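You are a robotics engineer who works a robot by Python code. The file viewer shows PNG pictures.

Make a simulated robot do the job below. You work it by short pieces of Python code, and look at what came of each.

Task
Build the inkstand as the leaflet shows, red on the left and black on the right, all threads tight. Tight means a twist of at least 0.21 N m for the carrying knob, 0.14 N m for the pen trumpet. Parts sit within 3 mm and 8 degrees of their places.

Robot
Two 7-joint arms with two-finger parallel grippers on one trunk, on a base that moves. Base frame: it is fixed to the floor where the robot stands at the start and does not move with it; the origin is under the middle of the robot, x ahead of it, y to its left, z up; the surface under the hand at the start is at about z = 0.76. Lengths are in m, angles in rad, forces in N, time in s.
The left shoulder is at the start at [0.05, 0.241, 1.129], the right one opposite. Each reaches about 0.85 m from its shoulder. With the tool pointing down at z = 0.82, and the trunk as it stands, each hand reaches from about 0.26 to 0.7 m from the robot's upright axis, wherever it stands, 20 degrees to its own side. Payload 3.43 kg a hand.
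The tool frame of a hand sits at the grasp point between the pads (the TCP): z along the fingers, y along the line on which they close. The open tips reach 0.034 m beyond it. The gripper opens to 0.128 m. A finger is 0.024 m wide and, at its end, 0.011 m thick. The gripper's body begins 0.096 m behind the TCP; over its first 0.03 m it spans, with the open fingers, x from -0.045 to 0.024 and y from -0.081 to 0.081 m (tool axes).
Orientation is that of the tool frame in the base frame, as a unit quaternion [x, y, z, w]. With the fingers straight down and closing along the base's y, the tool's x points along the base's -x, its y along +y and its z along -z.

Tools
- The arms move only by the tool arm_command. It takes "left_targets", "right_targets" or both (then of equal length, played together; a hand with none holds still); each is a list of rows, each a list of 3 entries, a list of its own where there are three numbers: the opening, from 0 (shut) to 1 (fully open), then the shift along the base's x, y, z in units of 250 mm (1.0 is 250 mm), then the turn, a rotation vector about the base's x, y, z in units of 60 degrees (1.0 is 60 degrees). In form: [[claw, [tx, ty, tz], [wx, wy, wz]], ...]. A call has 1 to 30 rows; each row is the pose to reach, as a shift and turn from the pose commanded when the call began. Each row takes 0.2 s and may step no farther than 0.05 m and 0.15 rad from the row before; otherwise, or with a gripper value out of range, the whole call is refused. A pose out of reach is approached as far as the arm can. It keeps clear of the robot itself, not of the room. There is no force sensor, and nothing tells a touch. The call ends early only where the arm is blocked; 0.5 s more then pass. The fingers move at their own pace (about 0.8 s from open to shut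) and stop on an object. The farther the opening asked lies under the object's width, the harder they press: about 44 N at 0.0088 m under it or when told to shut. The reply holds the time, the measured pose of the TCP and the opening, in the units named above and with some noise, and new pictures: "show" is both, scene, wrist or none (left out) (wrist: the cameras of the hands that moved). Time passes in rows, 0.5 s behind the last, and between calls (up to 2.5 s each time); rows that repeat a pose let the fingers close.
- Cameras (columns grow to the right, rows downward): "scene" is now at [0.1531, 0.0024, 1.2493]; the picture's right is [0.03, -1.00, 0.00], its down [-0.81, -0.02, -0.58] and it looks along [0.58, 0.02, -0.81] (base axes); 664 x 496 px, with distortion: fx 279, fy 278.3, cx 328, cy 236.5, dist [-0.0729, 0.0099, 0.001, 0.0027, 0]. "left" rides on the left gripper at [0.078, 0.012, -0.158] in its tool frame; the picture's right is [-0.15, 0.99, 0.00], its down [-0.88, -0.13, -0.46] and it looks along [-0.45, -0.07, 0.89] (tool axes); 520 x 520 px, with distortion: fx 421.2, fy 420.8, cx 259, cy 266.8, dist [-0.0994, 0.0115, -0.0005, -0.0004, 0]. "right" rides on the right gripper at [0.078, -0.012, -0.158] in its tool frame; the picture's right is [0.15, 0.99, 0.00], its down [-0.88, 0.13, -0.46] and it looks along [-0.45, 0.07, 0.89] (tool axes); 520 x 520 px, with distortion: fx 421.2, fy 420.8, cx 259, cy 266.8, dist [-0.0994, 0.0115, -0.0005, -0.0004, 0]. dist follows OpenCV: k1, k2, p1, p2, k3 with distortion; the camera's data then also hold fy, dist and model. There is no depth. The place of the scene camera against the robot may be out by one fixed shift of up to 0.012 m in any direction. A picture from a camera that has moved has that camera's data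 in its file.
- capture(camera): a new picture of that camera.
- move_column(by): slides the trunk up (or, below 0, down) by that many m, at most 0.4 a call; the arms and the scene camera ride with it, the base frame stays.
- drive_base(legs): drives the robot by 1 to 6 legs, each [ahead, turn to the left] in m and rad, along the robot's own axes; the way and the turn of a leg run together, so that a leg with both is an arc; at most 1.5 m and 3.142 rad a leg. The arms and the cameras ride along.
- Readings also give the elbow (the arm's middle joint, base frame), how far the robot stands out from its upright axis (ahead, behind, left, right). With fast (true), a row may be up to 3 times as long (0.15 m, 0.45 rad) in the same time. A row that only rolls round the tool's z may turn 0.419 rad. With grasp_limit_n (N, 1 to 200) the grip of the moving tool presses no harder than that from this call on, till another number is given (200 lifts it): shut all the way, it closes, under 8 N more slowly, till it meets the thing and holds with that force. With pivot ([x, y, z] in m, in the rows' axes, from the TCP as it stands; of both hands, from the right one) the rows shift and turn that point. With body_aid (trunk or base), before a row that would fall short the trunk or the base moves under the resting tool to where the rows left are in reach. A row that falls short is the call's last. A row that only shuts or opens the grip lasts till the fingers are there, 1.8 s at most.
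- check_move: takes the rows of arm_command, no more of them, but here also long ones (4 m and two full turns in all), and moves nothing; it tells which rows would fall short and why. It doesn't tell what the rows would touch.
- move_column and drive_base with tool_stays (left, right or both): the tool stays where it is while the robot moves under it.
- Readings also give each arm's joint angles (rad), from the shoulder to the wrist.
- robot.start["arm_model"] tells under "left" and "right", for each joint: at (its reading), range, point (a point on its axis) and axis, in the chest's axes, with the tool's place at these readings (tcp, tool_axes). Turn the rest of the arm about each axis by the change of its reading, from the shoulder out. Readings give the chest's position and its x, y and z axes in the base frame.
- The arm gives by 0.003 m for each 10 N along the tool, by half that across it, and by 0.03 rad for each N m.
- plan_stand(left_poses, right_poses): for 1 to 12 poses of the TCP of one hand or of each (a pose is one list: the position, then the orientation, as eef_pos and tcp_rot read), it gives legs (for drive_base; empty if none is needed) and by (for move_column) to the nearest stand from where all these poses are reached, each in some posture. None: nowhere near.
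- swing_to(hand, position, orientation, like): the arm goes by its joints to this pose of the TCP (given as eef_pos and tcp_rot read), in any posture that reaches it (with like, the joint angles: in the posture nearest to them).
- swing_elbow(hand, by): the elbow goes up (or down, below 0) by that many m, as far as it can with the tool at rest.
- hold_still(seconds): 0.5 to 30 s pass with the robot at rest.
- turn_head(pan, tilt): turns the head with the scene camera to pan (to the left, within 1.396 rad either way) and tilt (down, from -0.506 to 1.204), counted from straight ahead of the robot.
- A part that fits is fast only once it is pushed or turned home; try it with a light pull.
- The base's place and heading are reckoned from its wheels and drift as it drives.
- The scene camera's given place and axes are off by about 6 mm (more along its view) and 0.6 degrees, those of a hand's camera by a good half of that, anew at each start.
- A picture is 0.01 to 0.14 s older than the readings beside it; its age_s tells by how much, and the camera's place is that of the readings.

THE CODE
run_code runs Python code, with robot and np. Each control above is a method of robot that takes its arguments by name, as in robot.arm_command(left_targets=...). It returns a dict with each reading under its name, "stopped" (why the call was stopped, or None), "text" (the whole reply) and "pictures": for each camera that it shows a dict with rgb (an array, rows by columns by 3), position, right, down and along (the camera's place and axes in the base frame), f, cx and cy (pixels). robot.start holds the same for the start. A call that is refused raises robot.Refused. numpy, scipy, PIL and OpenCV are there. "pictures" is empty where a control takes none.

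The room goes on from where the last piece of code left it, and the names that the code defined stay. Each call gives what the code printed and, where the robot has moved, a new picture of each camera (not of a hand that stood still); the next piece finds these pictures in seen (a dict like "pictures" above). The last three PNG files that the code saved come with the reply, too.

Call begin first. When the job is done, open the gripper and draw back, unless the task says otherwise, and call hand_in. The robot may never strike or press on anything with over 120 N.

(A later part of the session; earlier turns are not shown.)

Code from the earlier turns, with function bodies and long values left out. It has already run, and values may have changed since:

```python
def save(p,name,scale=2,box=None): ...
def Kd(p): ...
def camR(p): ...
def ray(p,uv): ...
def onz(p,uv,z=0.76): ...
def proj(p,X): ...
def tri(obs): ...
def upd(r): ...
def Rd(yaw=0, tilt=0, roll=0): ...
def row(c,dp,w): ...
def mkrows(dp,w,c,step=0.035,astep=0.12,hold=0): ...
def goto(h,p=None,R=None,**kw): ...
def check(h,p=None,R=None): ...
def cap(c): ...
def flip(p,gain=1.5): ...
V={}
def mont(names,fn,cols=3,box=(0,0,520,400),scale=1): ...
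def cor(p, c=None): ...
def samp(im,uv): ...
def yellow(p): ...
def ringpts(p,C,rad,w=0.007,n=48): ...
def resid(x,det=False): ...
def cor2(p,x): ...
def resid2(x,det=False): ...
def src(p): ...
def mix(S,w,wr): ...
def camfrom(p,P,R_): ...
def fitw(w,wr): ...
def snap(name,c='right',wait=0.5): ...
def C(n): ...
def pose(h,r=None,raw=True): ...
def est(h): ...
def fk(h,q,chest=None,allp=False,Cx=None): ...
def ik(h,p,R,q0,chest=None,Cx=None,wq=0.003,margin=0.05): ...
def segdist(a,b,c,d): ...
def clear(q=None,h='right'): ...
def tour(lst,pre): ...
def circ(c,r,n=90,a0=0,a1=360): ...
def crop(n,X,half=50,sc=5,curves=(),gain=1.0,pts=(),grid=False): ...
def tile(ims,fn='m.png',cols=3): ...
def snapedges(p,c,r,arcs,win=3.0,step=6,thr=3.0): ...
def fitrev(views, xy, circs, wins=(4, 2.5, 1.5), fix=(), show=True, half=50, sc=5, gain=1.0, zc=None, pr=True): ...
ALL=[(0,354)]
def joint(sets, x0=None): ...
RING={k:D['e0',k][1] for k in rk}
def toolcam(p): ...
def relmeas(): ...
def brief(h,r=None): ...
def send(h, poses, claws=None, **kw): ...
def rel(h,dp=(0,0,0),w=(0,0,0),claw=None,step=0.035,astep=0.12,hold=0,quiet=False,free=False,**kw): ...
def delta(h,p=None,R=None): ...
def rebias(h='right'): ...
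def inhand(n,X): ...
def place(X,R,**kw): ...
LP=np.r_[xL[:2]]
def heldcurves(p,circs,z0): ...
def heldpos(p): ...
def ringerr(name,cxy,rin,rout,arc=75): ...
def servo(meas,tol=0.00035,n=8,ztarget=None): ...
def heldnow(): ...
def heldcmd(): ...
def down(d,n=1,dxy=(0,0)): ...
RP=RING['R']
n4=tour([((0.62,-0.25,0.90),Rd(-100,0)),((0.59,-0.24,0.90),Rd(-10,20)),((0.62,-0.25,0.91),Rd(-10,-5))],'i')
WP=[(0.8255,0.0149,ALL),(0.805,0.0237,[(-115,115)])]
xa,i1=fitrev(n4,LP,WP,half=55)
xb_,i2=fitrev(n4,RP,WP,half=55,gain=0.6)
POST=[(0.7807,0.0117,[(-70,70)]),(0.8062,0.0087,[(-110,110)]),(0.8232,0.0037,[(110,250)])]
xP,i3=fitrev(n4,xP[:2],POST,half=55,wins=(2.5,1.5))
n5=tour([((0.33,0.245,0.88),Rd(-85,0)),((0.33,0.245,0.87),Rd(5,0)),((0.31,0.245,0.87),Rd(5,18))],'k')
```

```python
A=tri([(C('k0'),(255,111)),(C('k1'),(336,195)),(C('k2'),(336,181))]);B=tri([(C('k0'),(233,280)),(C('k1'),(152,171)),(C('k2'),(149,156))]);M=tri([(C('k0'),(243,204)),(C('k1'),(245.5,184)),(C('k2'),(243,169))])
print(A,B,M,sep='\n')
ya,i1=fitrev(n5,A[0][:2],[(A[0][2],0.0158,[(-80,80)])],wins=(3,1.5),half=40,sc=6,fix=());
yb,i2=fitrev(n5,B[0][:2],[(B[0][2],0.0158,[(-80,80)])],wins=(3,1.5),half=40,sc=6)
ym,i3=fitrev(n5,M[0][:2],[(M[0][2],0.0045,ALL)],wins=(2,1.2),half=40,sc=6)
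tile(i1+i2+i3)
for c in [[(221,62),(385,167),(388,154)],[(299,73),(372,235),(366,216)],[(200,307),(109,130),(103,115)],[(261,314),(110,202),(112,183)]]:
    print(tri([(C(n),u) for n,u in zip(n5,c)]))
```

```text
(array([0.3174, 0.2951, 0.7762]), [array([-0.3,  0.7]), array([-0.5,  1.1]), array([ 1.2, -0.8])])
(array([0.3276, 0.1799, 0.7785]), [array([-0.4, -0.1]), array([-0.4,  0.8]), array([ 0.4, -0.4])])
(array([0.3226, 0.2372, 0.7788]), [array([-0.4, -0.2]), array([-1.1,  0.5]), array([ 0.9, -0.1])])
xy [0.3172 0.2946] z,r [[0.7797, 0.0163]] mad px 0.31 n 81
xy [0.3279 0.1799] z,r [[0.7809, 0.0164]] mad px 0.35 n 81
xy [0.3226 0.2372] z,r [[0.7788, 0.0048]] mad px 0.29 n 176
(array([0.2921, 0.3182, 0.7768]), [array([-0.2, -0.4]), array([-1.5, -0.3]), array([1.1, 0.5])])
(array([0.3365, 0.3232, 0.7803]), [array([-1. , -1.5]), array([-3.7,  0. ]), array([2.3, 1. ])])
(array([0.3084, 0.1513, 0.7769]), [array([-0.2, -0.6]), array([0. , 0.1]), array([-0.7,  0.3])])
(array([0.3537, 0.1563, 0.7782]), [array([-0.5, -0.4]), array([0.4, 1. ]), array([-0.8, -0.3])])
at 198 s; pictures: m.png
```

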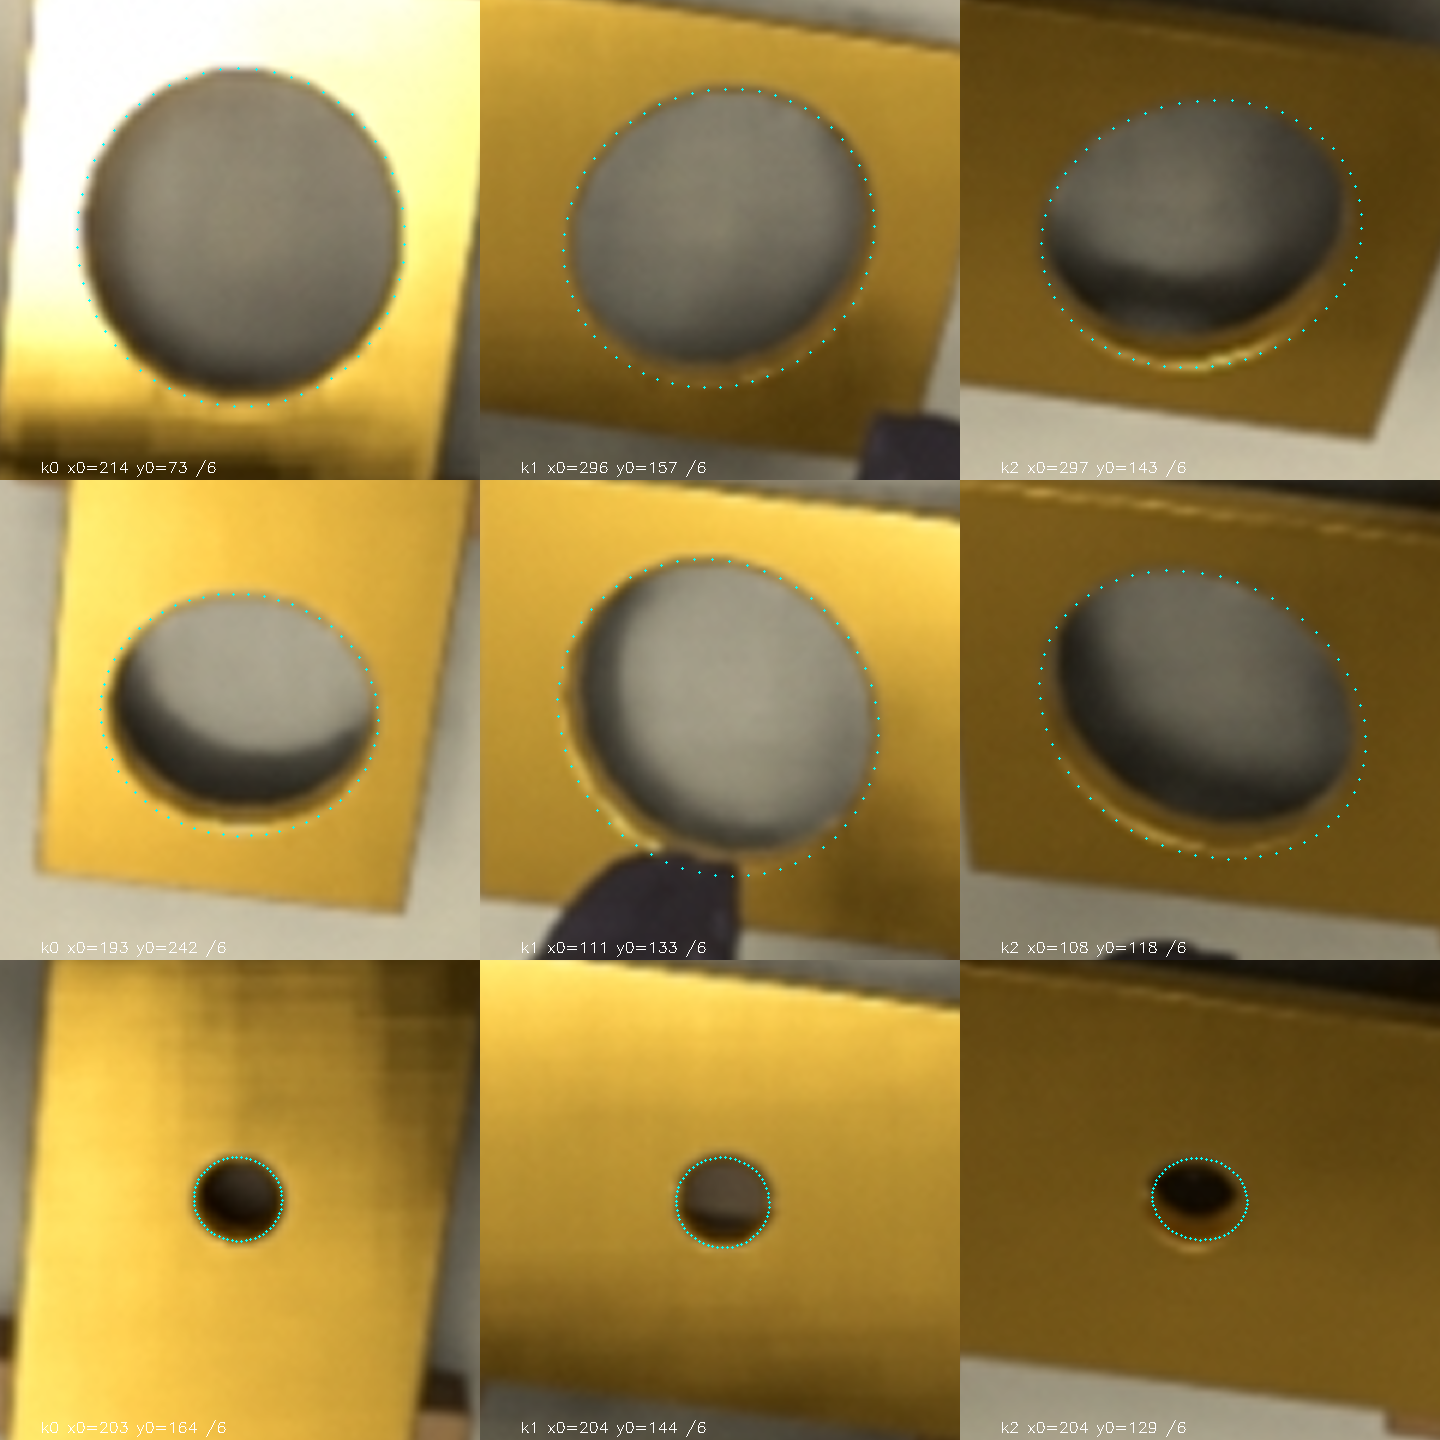

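```python
goto('right',(0.3226,0.2372,0.88),Rd(-84.67,0),claw=0.58,astep=0.14)
goto('right',(0.3226,0.2365,0.83),Rd(-84.67,0),step=0.02)
goto('right',(0.3226,0.2365,0.804),Rd(-84.67,0),step=0.01)
p=snap('k3')
def yokefit(n,z,guess,show=True,wins=(4,2,1.2)):
    out=[];ims=[]
    for g,r_,arc in zip(guess,(0.0161,0.0048,0.0161),([(-100,100)],[(-100,100)],[(-80,80)])):
        x_,i_=fitrev([n],g[:2],[(z,r_,arc)],wins=wins,fix=('z','r'),half=50,sc=5,pr=False,show=show); out.append(np.r_[x_[:2],z]); ims+=i_
    out=np.array(out); d=out[0]-out[2]
    print(out,'len %.4f ang %.2f'%(np.linalg.norm(d),np.degrees(np.arctan2(d[1],d[0]))))
    return out,ims
Y0,ims=yokefit('k3',0.7795,[ya,ym,yb]); tile(ims)
```

```text
r t 200.3 [0.3232 0.2376 0.8799] ypr -84.5 0.2 -0.0 err mm [ 0.6  0.4 -0.1] deg [-0.16  0.01  0.2 ] gap 0.0743 q [1.346, -0.11, -1.593, 1.613, -1.792, 1.585, 0.496] 
r t 201.2 [0.3231 0.2376 0.8298] ypr -84.5 0.2 -0.0 err mm [ 0.5  1.1 -0.2] deg [-0.22  0.02  0.16] gap 0.0743 q [1.272, -0.113, -1.679, 1.562, -1.866, 1.501, 0.475] 
r t 202.3 [0.3226 0.237  0.8035] ypr -84.4 0.2 -0.0 err mm [ 0.   0.5 -0.5] deg [-0.19  0.    0.27] gap 0.0743 q [1.232, -0.117, -1.719, 1.527, -1.902, 1.457, 0.459] 
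[[0.3169 0.2948 0.7795]
 [0.3224 0.2373 0.7795]
 [0.3277 0.1798 0.7795]] len 0.1156 ang 95.37
at 203 s; pictures: scene, right, m.png
```

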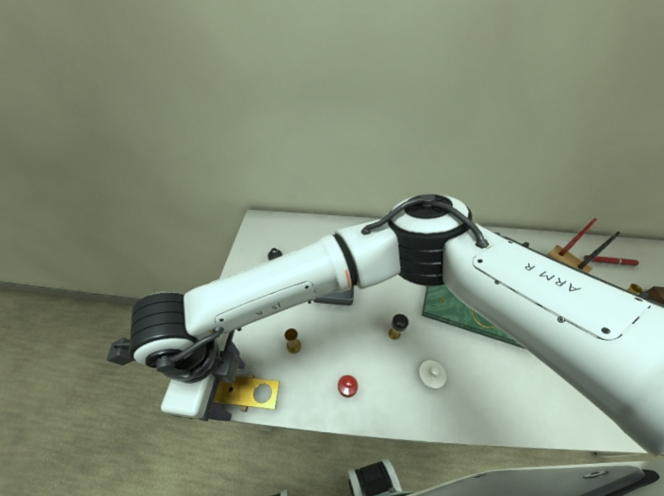

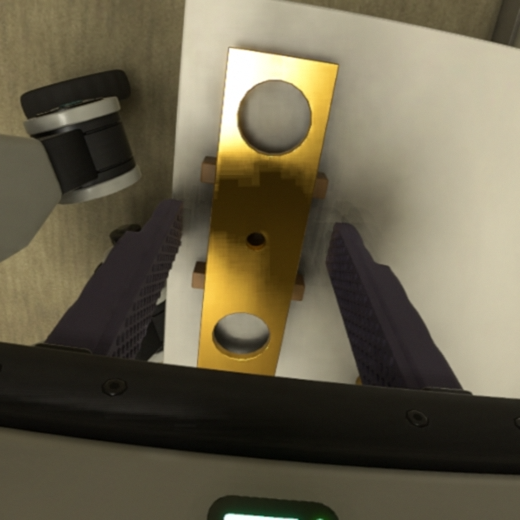

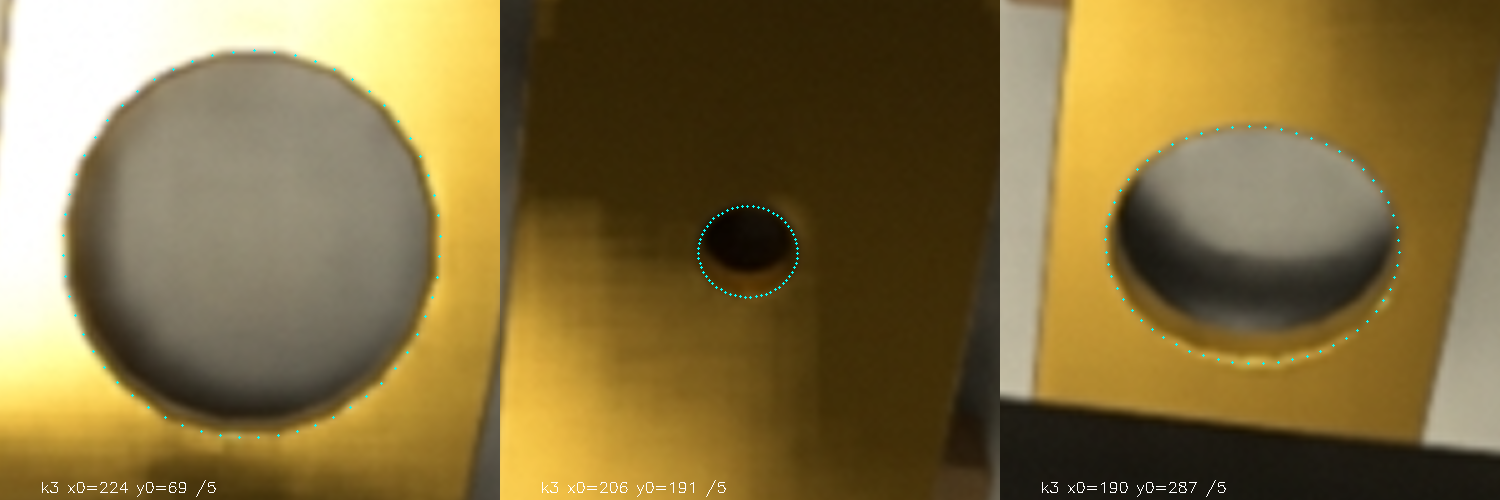

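```python
rel('right',claw=0.0,hold=2,grasp_limit_n=30)
p=snap('k4')
Y0,ims=yokefit('k4',0.7790,Y0)
YH=[inhand('k4',y)[0] for y in Y0]; OFF,UP=inhand('k4',(Y0[0]+Y0[2]+Y0[1])/3); print(YH,OFF,UP)
rel('right',(0,0,0.02),step=0.007); rel('right',(0,0,0.09),step=0.025)
p=snap('k5')
def holecurves(p,dz=0):
    R_=p['R']; up=R_.apply(UP); ex=np.cross(up,[1,0,0]);ex/=np.linalg.norm(ex);ey=np.cross(up,ex);a=np.linspace(0,2*np.pi,60)[:,None]
    return [p['P']+R_.apply(y)+up*dz+r_*(np.cos(a)*ex+np.sin(a)*ey) for y,r_ in zip(YH,(0.0161,0.0048,0.0161))]
tile(ims+[crop('k5',p['P']+p['R'].apply(y),50,5,holecurves(p)) for y in YH])
```

```text
r t 205.7 [0.3225 0.2373 0.8034] ypr -84.4 0.1 -0.1 err mm [-0.1  0.8 -0.6] deg [-0.1   0.09  0.27] gap 0.0458 q [1.232, -0.117, -1.719, 1.527, -1.902, 1.456, 0.459] 
[[0.317  0.2949 0.779 ]
 [0.3226 0.2372 0.779 ]
 [0.3279 0.1795 0.779 ]] len 0.1159 ang 95.39
[array([0.0577, 0.0003, 0.0243]), array([-0.0002,  0.0002,  0.0244]), array([-0.0581, -0.0001,  0.0245])] [-0.0002  0.0001  0.0244] [-0.0012 -0.0014 -1.    ]
r t 207.3 [0.3241 0.2374 0.8231] ypr -84.5 0.2 -0.0 err mm [ 1.5  0.9 -0.9] deg [-0.19  0.02  0.22] gap 0.0458 q [1.264, -0.113, -1.689, 1.553, -1.874, 1.489, 0.469] 
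r t 208.6 [0.3235 0.2362 0.914 ] ypr -84.5 0.1 -0.1 err mm [ 0.9 -0.3  0. ] deg [-0.11  0.08  0.21] gap 0.0458 q [1.405, -0.108, -1.539, 1.639, -1.73, 1.632, 0.511]
at 209 s; pictures: scene, right, m.png
```

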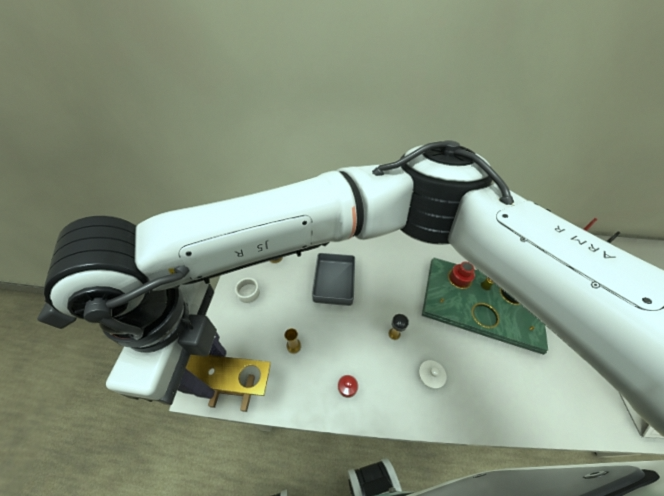

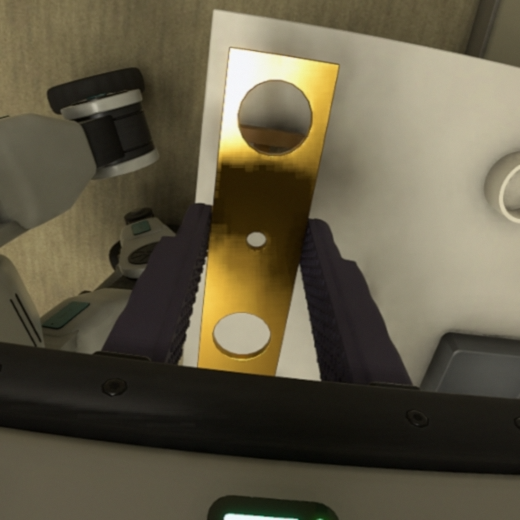

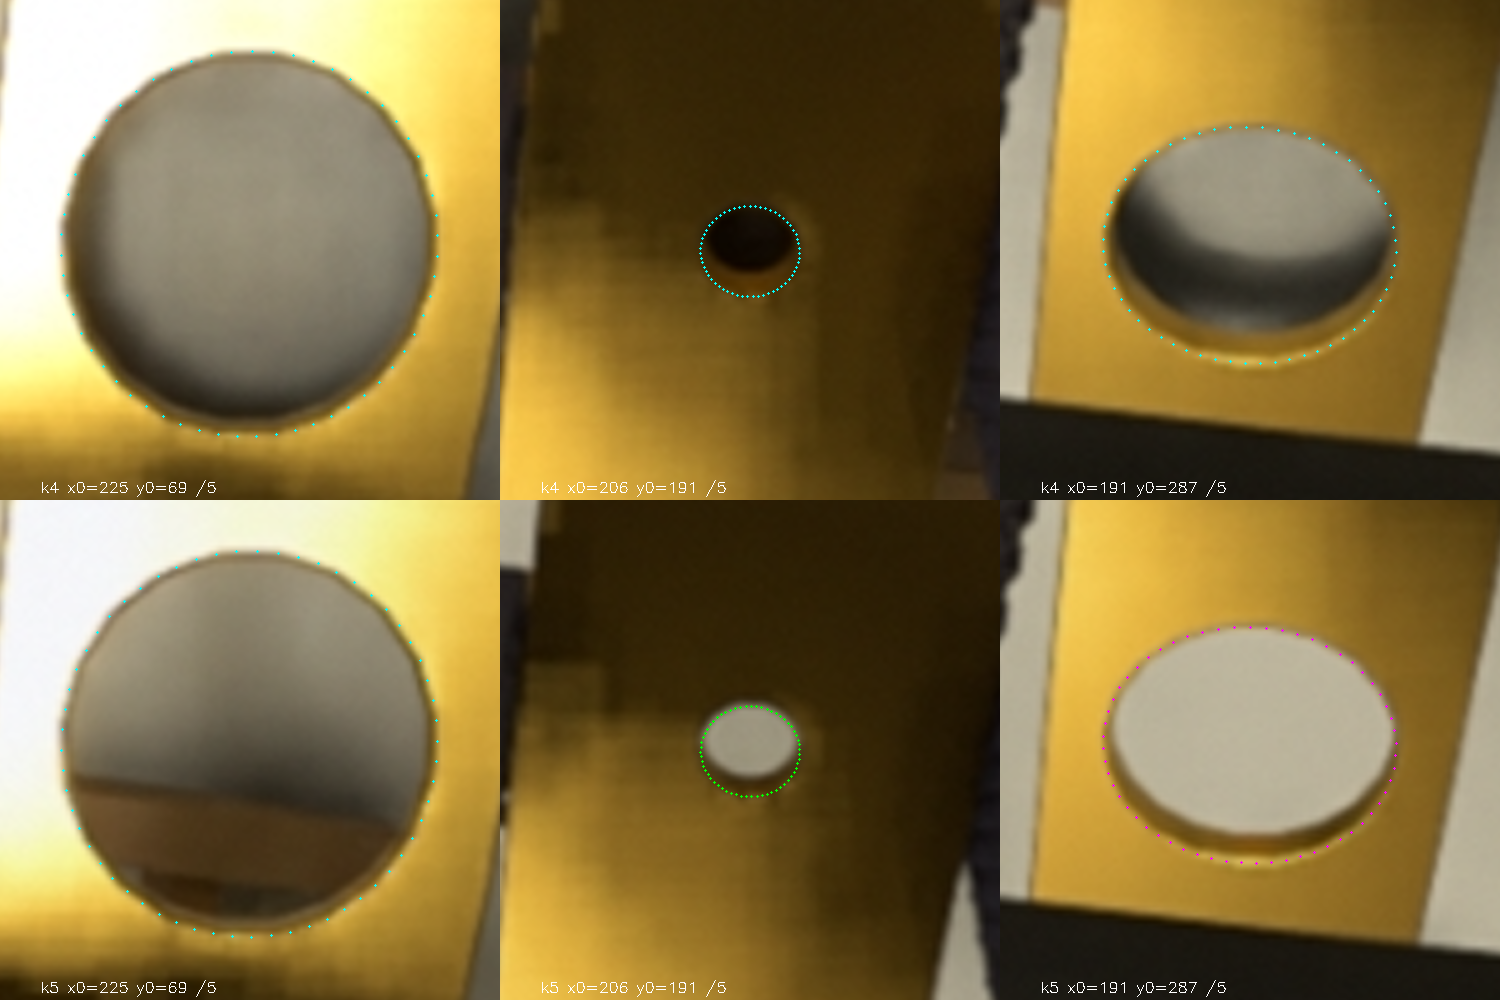

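```python
PP=np.array([0.6279,-0.2441])
goto('right',(0.50,0.05,0.93),Rd(-92,0),step=0.03)
place((PP[0],PP[1],0.90),Rd(-100.27,0),step=0.03)
place((PP[0],PP[1],0.838),Rd(-100.27,0),step=0.015)
p=snap('k6')
def tcurves(): return [circ((LP[0],LP[1],0.8255),0.0149),circ((PP[0],PP[1],0.8235),0.004),circ((RP[0],RP[1],0.8255),0.0149)]
tile([crop('k6',p['P']+p['R'].apply(y),50,5,[holecurves(p)[i],tcurves()[i]],gain=0.7) for i,y in enumerate(YH)])
```

```text
r t 211.3 [0.5003 0.053  0.9281] ypr -91.8 -0.1 -0.2 err mm [ 0.3  3.  -1.9] deg [0.08 0.22 0.21] gap 0.0458 q [1.407, 0.66, -1.445, 1.974, -1.677, 1.642, 0.202] 
r t 213.9 [ 0.6297 -0.2434  0.9222] ypr -100.3 0.1 0.4 err mm [ 1.9  0.4 -2.2] deg [-0.21 -0.35 -0.07] gap 0.0458 q [1.325, 1.443, -1.384, 1.831, -1.623, 1.522, -0.565] 
r t 215.3 [ 0.6291 -0.2425  0.862 ] ypr -100.2 -0.2 0.2 err mm [ 1.3  1.4 -0.3] deg [ 0.21 -0.22  0.03] gap 0.0458 q [1.21, 1.417, -1.443, 1.796, -1.677, 1.354, -0.567]
at 216 s; pictures: scene, right, m.png
```

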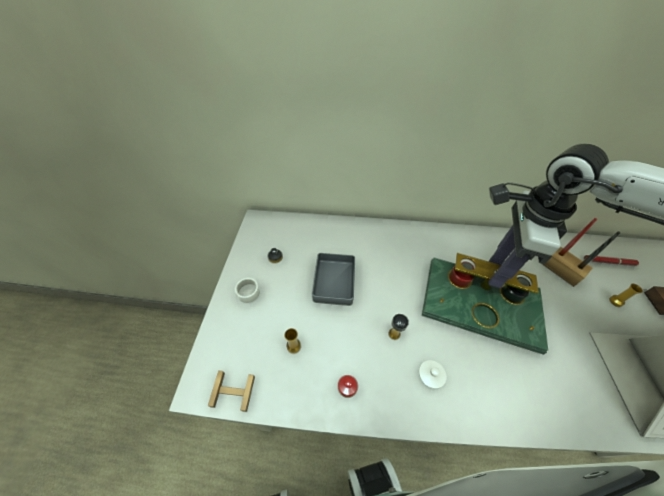

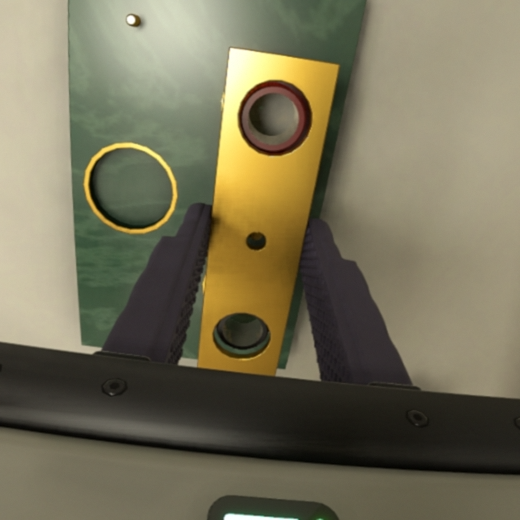

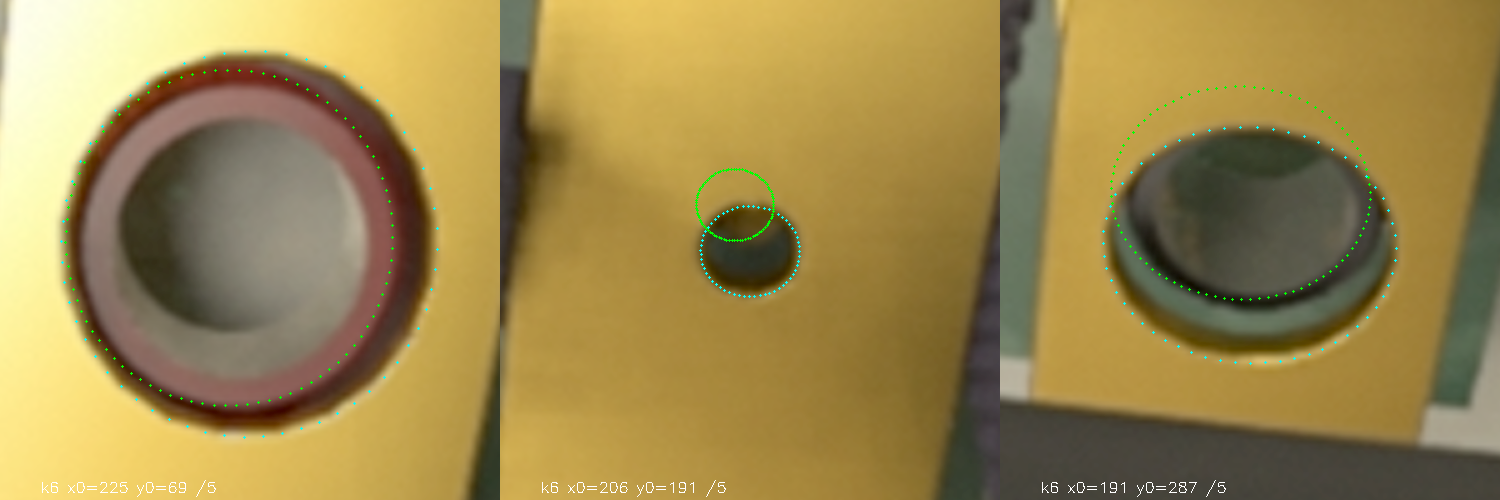

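```python
def yokeerr(n):
    p=V[n]
    a,i1=fitrev([n],LP+[0.0008,-0.0008],[(0.8255,0.0120,[(-80,80)]),(0.8255,0.0149,ALL)],fix=('z','r1'),wins=(2.5,1.5,1.0),pr=False,half=50)
    c,i2=fitrev([n],RING['cup'],[(0.7812,0.0254,ALL),(0.7812,0.0283,ALL)],fix=('z','r'),wins=(2.5,1.2),pr=False,half=50)
    H=[p['P']+p['R'].apply(y) for y in YH]
    d=c[:2]-a[:2]; d0=RING['cup']-LP; dth=np.arctan2(d[1],d[0])-np.arctan2(d0[1],d0[0])
    u=H[0]-H[2]; ang=np.degrees(np.arctan2(u[1],u[0]))
    print('neck',a[:2],'rin %.4f'%a[3],'cup',c[:2],'d',np.linalg.norm(d)-np.linalg.norm(d0),'hole',H[0],'err',np.round((a[:2]-H[0][:2])*1000,2),'ang hole %.2f base %.2f'%(ang,79.57+np.degrees(dth)))
    return a[:2]-H[0][:2],i1+i2
e,_=yokeerr('k6')
rel('right',(e[0],e[1],-0.0065),step=0.003)
p=snap('k7'); e,ims=yokeerr('k7')
tile(ims+[crop('k7',p['P']+p['R'].apply(y),50,5,[holecurves(p)[i],tcurves()[i]],gain=0.7) for i,y in enumerate(YH)])
```

```text
neck [ 0.6389 -0.189 ] rin 0.0127 cup [ 0.554 -0.231] d -0.001057509071231602 hole [ 0.6399 -0.1862  0.838 ] err [-1.04 -2.8 ] ang hole 79.55 base 78.96
r t 216.7 [ 0.6281 -0.2455  0.8559] ypr -100.0 -0.6 0.2 err mm [ 1.3  1.2 -0. ] deg [ 0.56 -0.27  0.27] gap 0.0458 q [1.194, 1.424, -1.449, 1.791, -1.677, 1.328, -0.581] 
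neck [ 0.6389 -0.1874] rin 0.0109 cup [ 0.5537 -0.2311] d 3.813838768060296e-05 hole [ 0.6385 -0.1895  0.832 ] err [0.38 2.09] ang hole 79.69 base 79.82
at 217 s; pictures: scene, right, m.png
```

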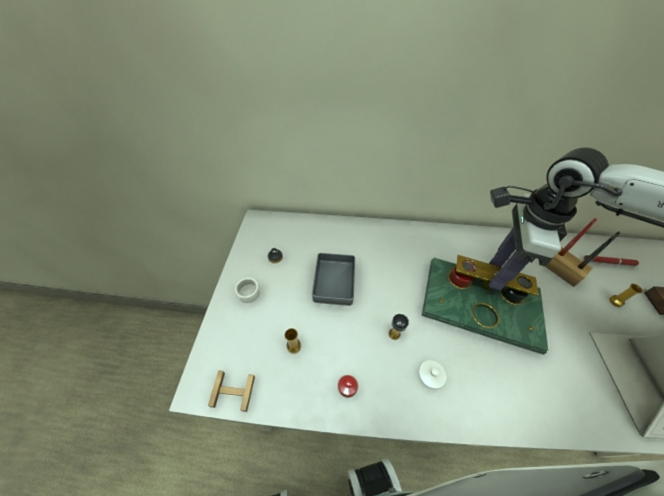

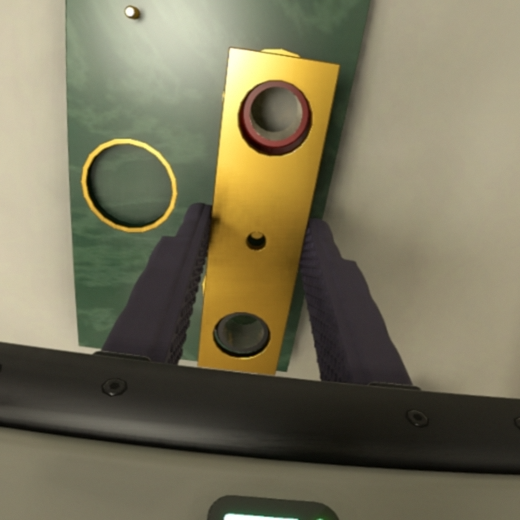

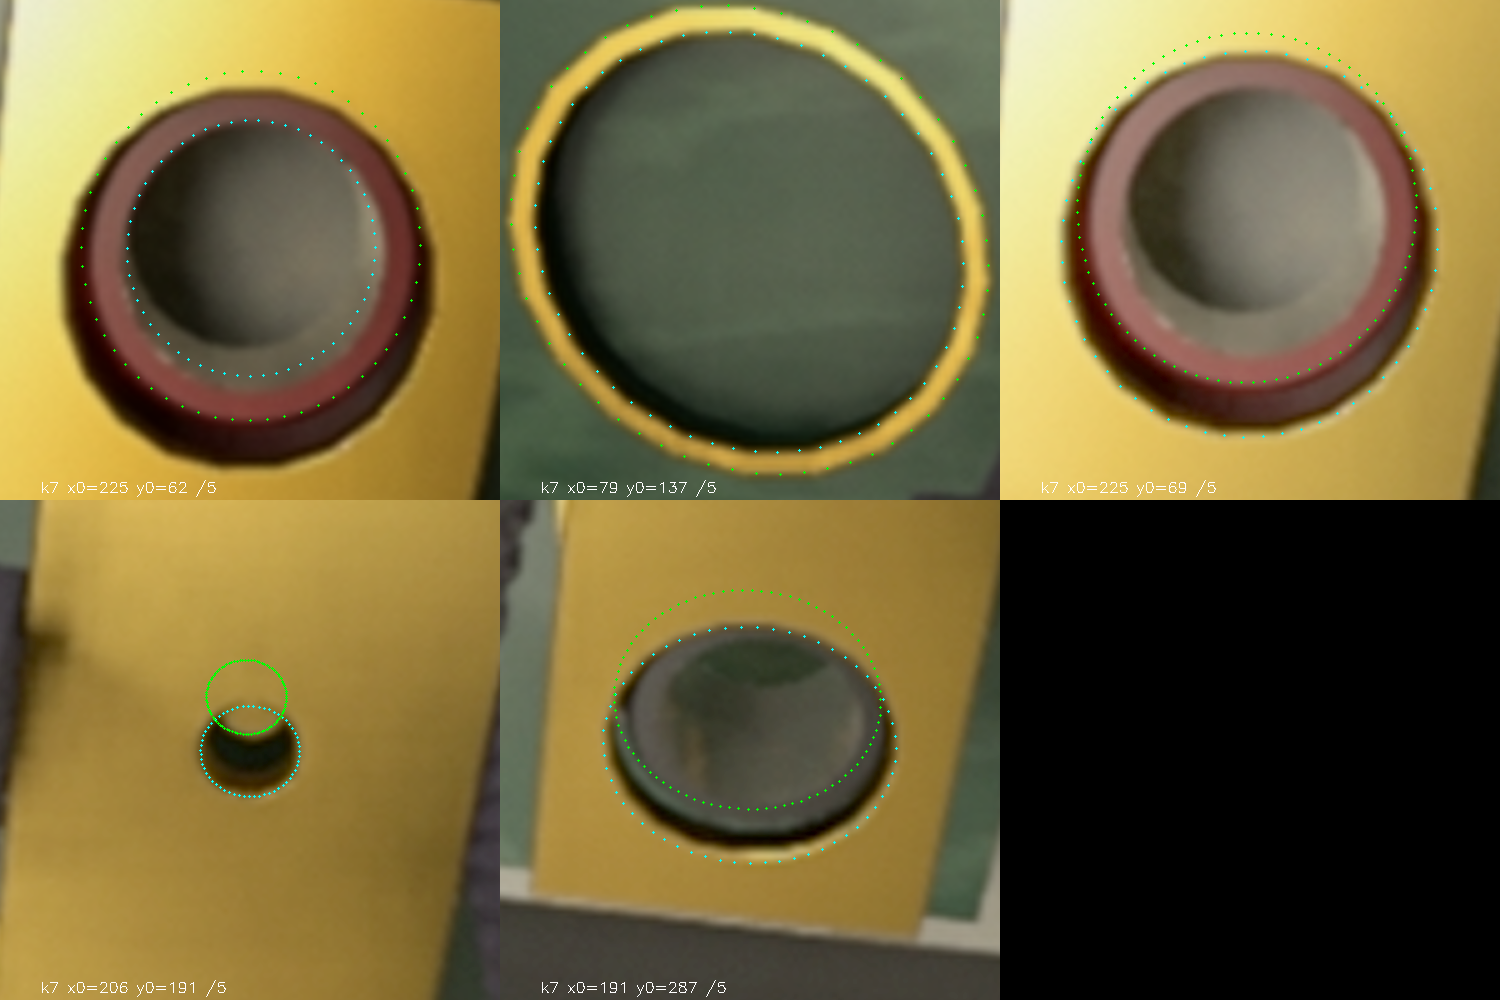

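```python
def chan(n,f):
    p=dict(C(n)); g=f(p['rgb'].astype(float)); p['rgb']=np.clip(np.stack([g]*3,-1),0,255).astype(np.uint8); return p
redness=lambda im:40+400*(im[...,0]-im[...,1])/(im.sum(-1)+30)
def yokeerr(n):
    p=V[n]
    a,i1=fitrev([chan(n,redness)],LP,[(0.8255,0.0115,ALL)],fix=('z',),wins=(2.5,1.5,1.0),pr=False,half=50)
    c,i2=fitrev([n],RING['cup'],[(0.7812,0.0254,ALL),(0.7812,0.0283,ALL)],fix=('z','r'),wins=(2.5,1.2),pr=False,half=50)
    H=[p['P']+p['R'].apply(y) for y in YH]
    d=c[:2]-a[:2]; d0=RING['cup']-LP; dth=np.arctan2(d[1],d[0])-np.arctan2(d0[1],d0[0])
    u=H[0]-H[2]; ang=np.degrees(np.arctan2(u[1],u[0]))
    print('neck',a[:2],'rin %.4f'%a[3],'cup',c[:2],'d %.4f'%(np.linalg.norm(d)-np.linalg.norm(d0)),'hole',H[0],H[2],'err',np.round((a[:2]-H[0][:2])*1000,2),'ang hole %.2f base %.2f'%(ang,79.57+np.degrees(dth)))
    return a[:2]-H[0][:2],i1+i2
yokeerr('k6'); e,_=yokeerr('k7')
rel('right',(e[0],e[1],0))
p=snap('k8'); e,ims=yokeerr('k8')
tile(ims+[crop('k8',p['P']+p['R'].apply(y),50,5,[holecurves(p)[i],tcurves()[i]],gain=0.7) for i,y in enumerate(YH)]+[crop('k8',p['P']+p['R'].apply(YH[2]),36,7,gain=0.5)[:500,:500]])
```

```text
neck [ 0.6398 -0.1881] rin 0.0115 cup [ 0.554 -0.231] d 0.0001 hole [ 0.6399 -0.1862  0.838 ] [ 0.6189 -0.3002  0.8373] err [-0.18 -1.87] ang hole 79.55 base 79.23
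neck [ 0.6394 -0.1884] rin 0.0114 cup [ 0.5537 -0.2311] d 0.0000 hole [ 0.6385 -0.1895  0.832 ] [ 0.6178 -0.3035  0.8312] err [0.86 1.12] ang hole 79.69 base 79.18
r t 217.5 [ 0.6284 -0.2461  0.8558] ypr -100.1 -0.4 -0.1 err mm [ 0.8 -0.5 -0. ] deg [0.36 0.01 0.19] gap 0.0458 q [1.196, 1.419, -1.449, 1.784, -1.676, 1.337, -0.583] 
neck [ 0.6396 -0.1872] rin 0.0114 cup [ 0.5538 -0.2306] d 0.0004 hole [ 0.6387 -0.1884  0.8316] [ 0.6179 -0.3024  0.8311] err [0.89 1.19] ang hole 79.63 base 79.48
at 218 s; pictures: scene, m.png
```

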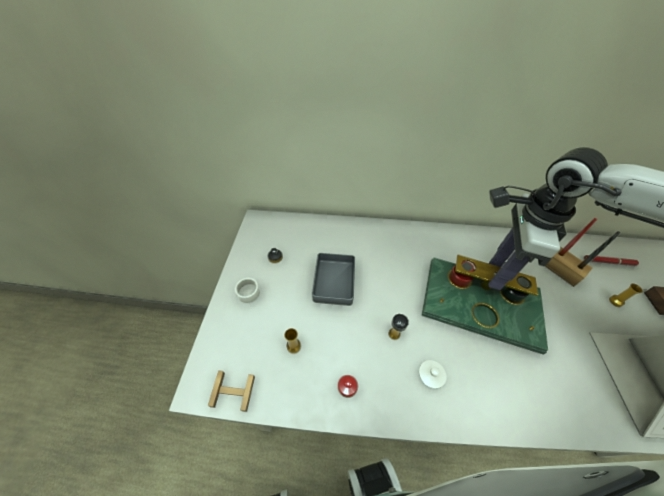

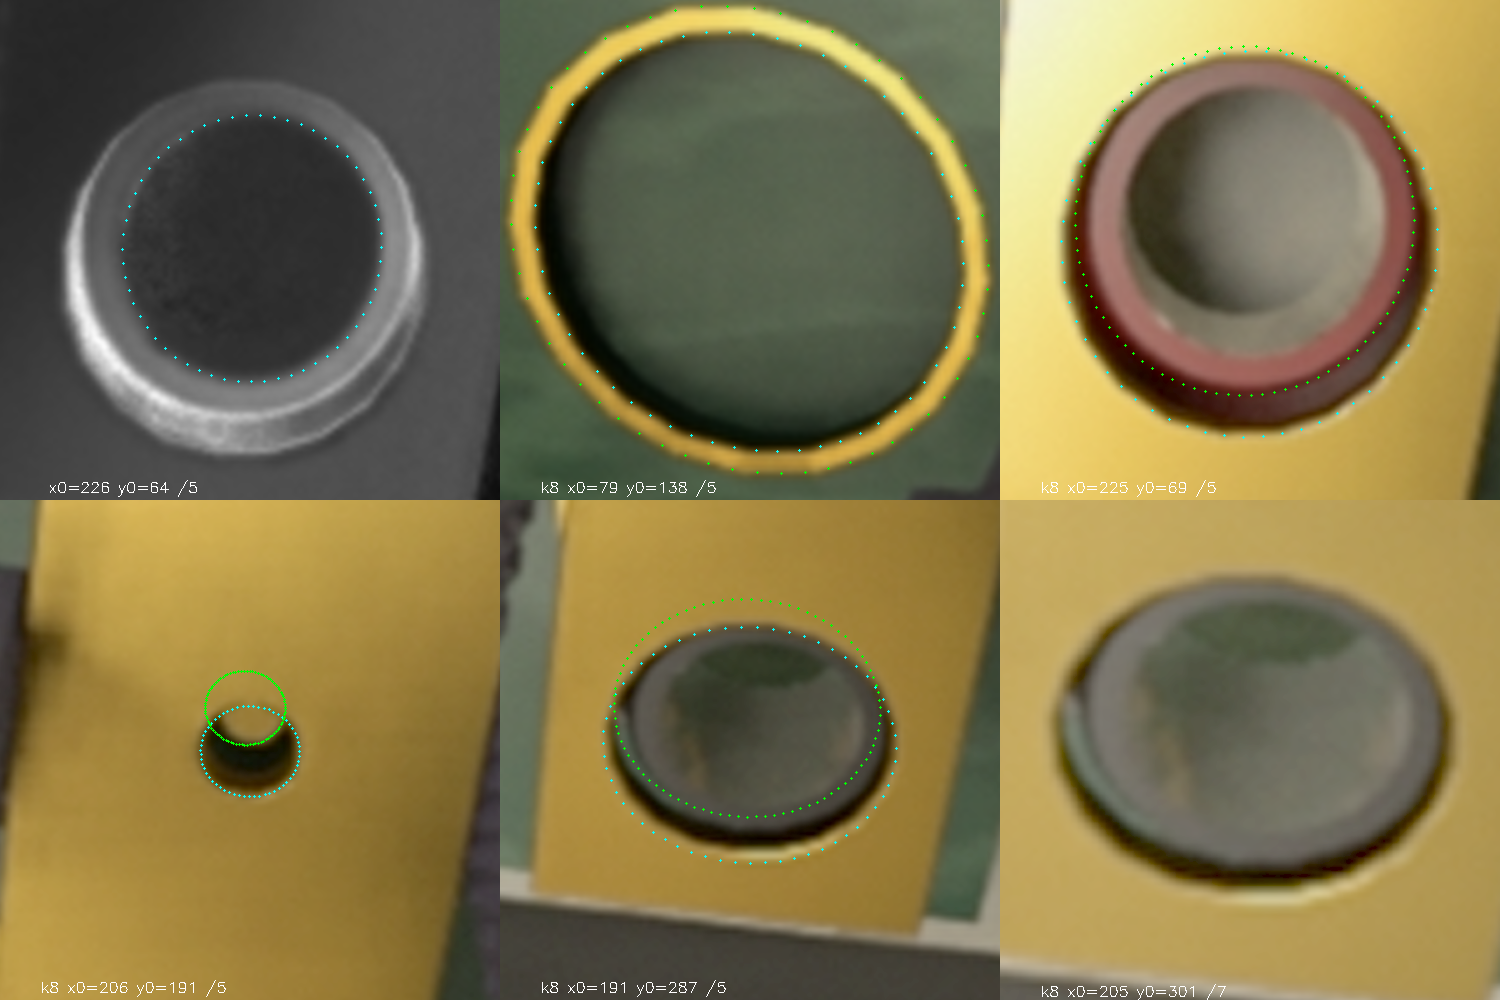

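```python
for i in range(8):
    rel('right',(e[0]*0.7,e[1]*0.7,0),quiet=True)
    p=snap('k8'); e,ims=yokeerr('k8')
    if np.linalg.norm(e)<0.0005: break
tile([crop('k8',p['P']+p['R'].apply(y),50,5,[holecurves(p)[i],tcurves()[i]],gain=0.7) for i,y in enumerate(YH)])
```

```text
neck [ 0.6401 -0.1873] rin 0.0114 cup [ 0.5537 -0.2311] d 0.0011 hole [ 0.6392 -0.1884  0.8317] [ 0.6186 -0.3025  0.8311] err [0.85 1.13] ang hole 79.75 base 79.53
neck [ 0.6389 -0.1868] rin 0.0127 cup [ 0.5542 -0.2305] d -0.0003 hole [ 0.6403 -0.1868  0.8312] [ 0.6195 -0.3008  0.8306] err [-1.37  0.07] ang hole 79.68 base 79.97
neck [ 0.6385 -0.1871] rin 0.0127 cup [ 0.5545 -0.2306] d -0.0012 hole [ 0.6398 -0.1869  0.8316] [ 0.619  -0.3009  0.8309] err [-1.38 -0.14] ang hole 79.64 base 80.08
neck [ 0.6395 -0.1856] rin 0.0114 cup [ 0.554  -0.2302] d 0.0007 hole [ 0.6386 -0.1866  0.8316] [ 0.6177 -0.3006  0.831 ] err [0.89 1.02] ang hole 79.59 base 80.20
neck [ 0.6398 -0.1856] rin 0.0114 cup [ 0.5542 -0.231 ] d 0.0011 hole [ 0.6388 -0.1866  0.8316] [ 0.6178 -0.3005  0.8309] err [0.96 0.95] ang hole 79.58 base 80.57
neck [ 0.6392 -0.187 ] rin 0.0114 cup [ 0.5536 -0.2306] d 0.0003 hole [ 0.6389 -0.1857  0.8311] [ 0.6182 -0.2997  0.8311] err [ 0.33 -1.34] ang hole 79.73 base 79.64
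neck [ 0.6392 -0.187 ] rin 0.0114 cup [ 0.5536 -0.2305] d 0.0003 hole [ 0.639  -0.1858  0.8312] [ 0.6183 -0.2998  0.8311] err [ 0.24 -1.25] ang hole 79.70 base 79.59
neck [ 0.6398 -0.1869] rin 0.0114 cup [ 0.554  -0.2303] d 0.0004 hole [ 0.6397 -0.1867  0.8305] [ 0.6188 -0.3007  0.8304] err [ 0.05 -0.18] ang hole 79.61 base 79.48
at 226 s; pictures: scene, m.png
```

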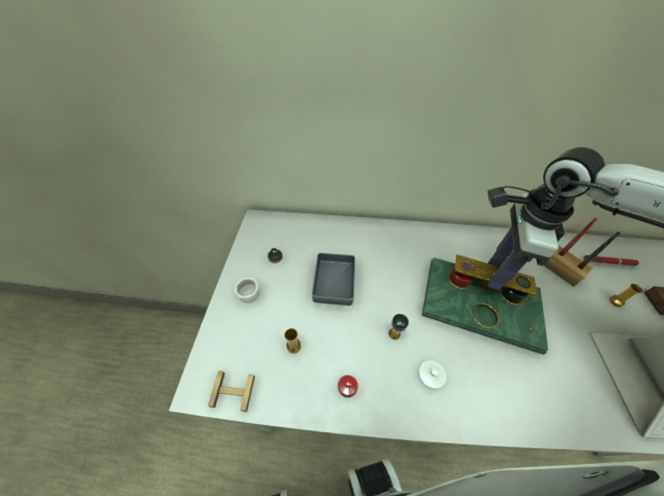

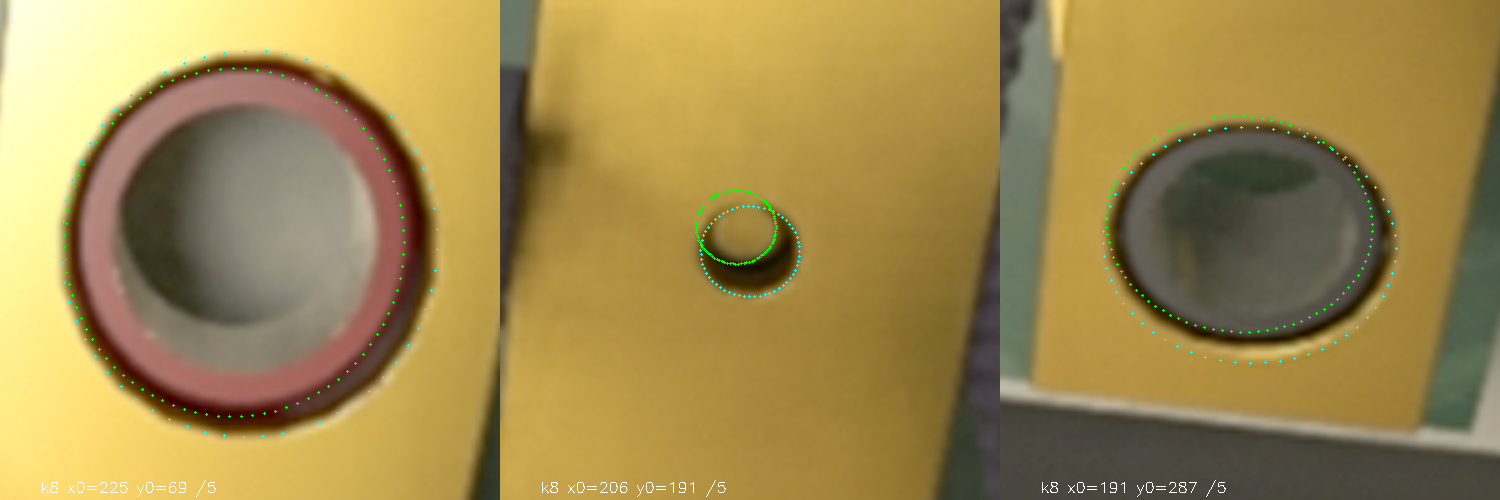

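```python
down(0.003,3)
p=snap('k9')
tile([crop('k9',p['P']+p['R'].apply(y),50,5,[holecurves(p)[i],tcurves()[i]],gain=0.7) for i,y in enumerate(YH)])
```

```text
held [ 0.6297 -0.2439  0.8269] cmd [ 0.6287 -0.2446  0.8285] lag mm [ 1.   0.7 -1.6] gap 0.0458
  held [ 0.6293 -0.2445  0.8245] cmd [ 0.6287 -0.2446  0.8255] lag mm [ 0.6  0.2 -1. ] gap 0.0458
  held [ 0.6292 -0.245   0.8208] cmd [ 0.6287 -0.2446  0.8225] lag mm [ 0.5 -0.4 -1.7] gap 0.0458
at 228 s; pictures: scene, right, m.png
```

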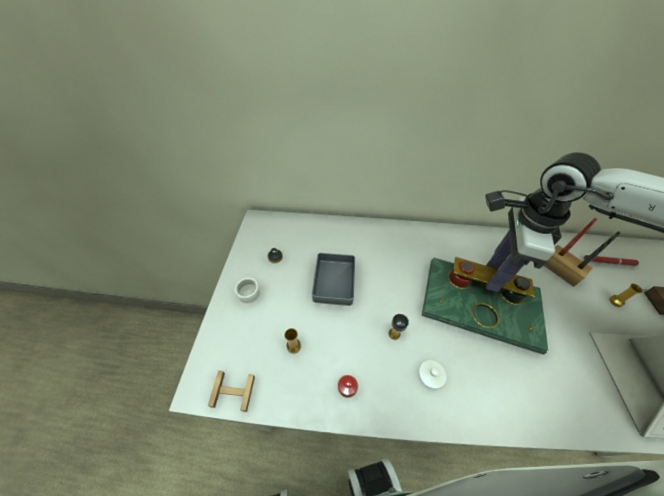

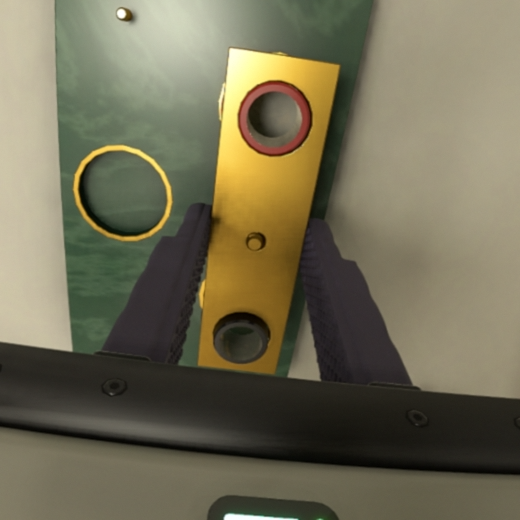

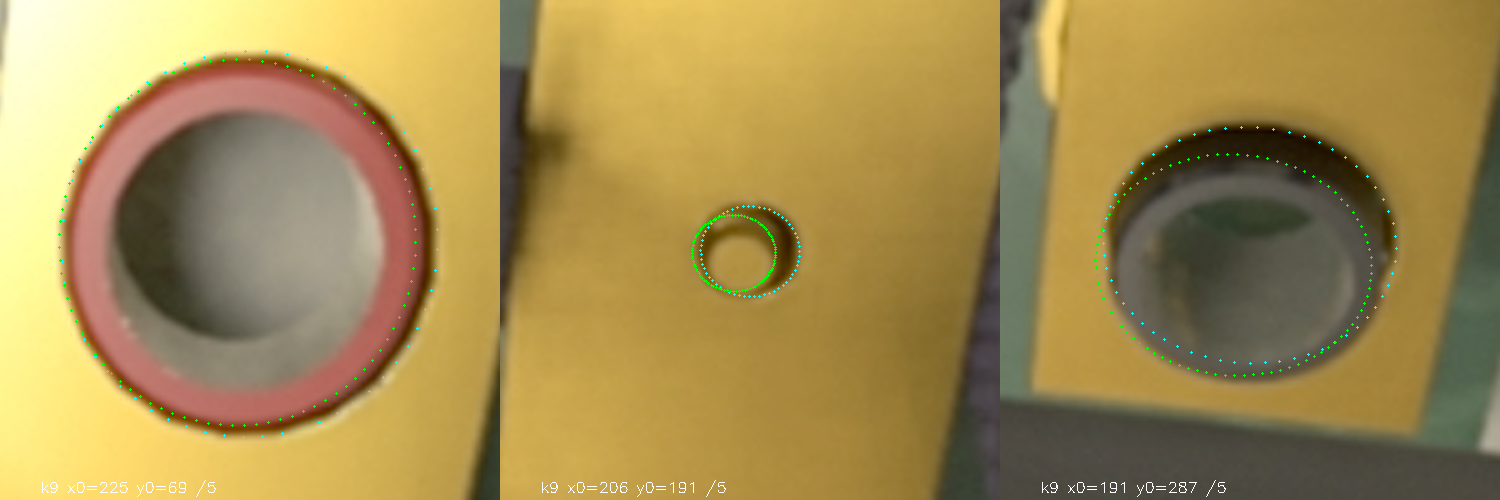

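```python
down(0.004,2,(-0.0002,0.0002)); down(0.002,3)
p=snap('k9')
tile([crop('k9',p['P']+p['R'].apply(y),50,5,[holecurves(p)[i],tcurves()[i]],gain=0.7) for i,y in enumerate(YH)])
```

```text
held [ 0.6299 -0.2437  0.8168] cmd [ 0.6285 -0.2444  0.8185] lag mm [ 1.4  0.7 -1.7] gap 0.0458
  held [ 0.6294 -0.2437  0.8139] cmd [ 0.6283 -0.2442  0.8145] lag mm [ 1.1  0.5 -0.6] gap 0.0458
  held [ 0.629  -0.2439  0.8126] cmd [ 0.6283 -0.2442  0.8125] lag mm [0.7 0.4 0.1] gap 0.0458
  held [ 0.6282 -0.2432  0.813 ] cmd [ 0.6283 -0.2442  0.8105] lag mm [-0.1  1.   2.5] gap 0.0458
  held [ 0.6282 -0.2432  0.8131] cmd [ 0.6283 -0.2442  0.8085] lag mm [-0.1  1.   4.6] gap 0.0458
at 232 s; pictures: scene, right, m.png
```

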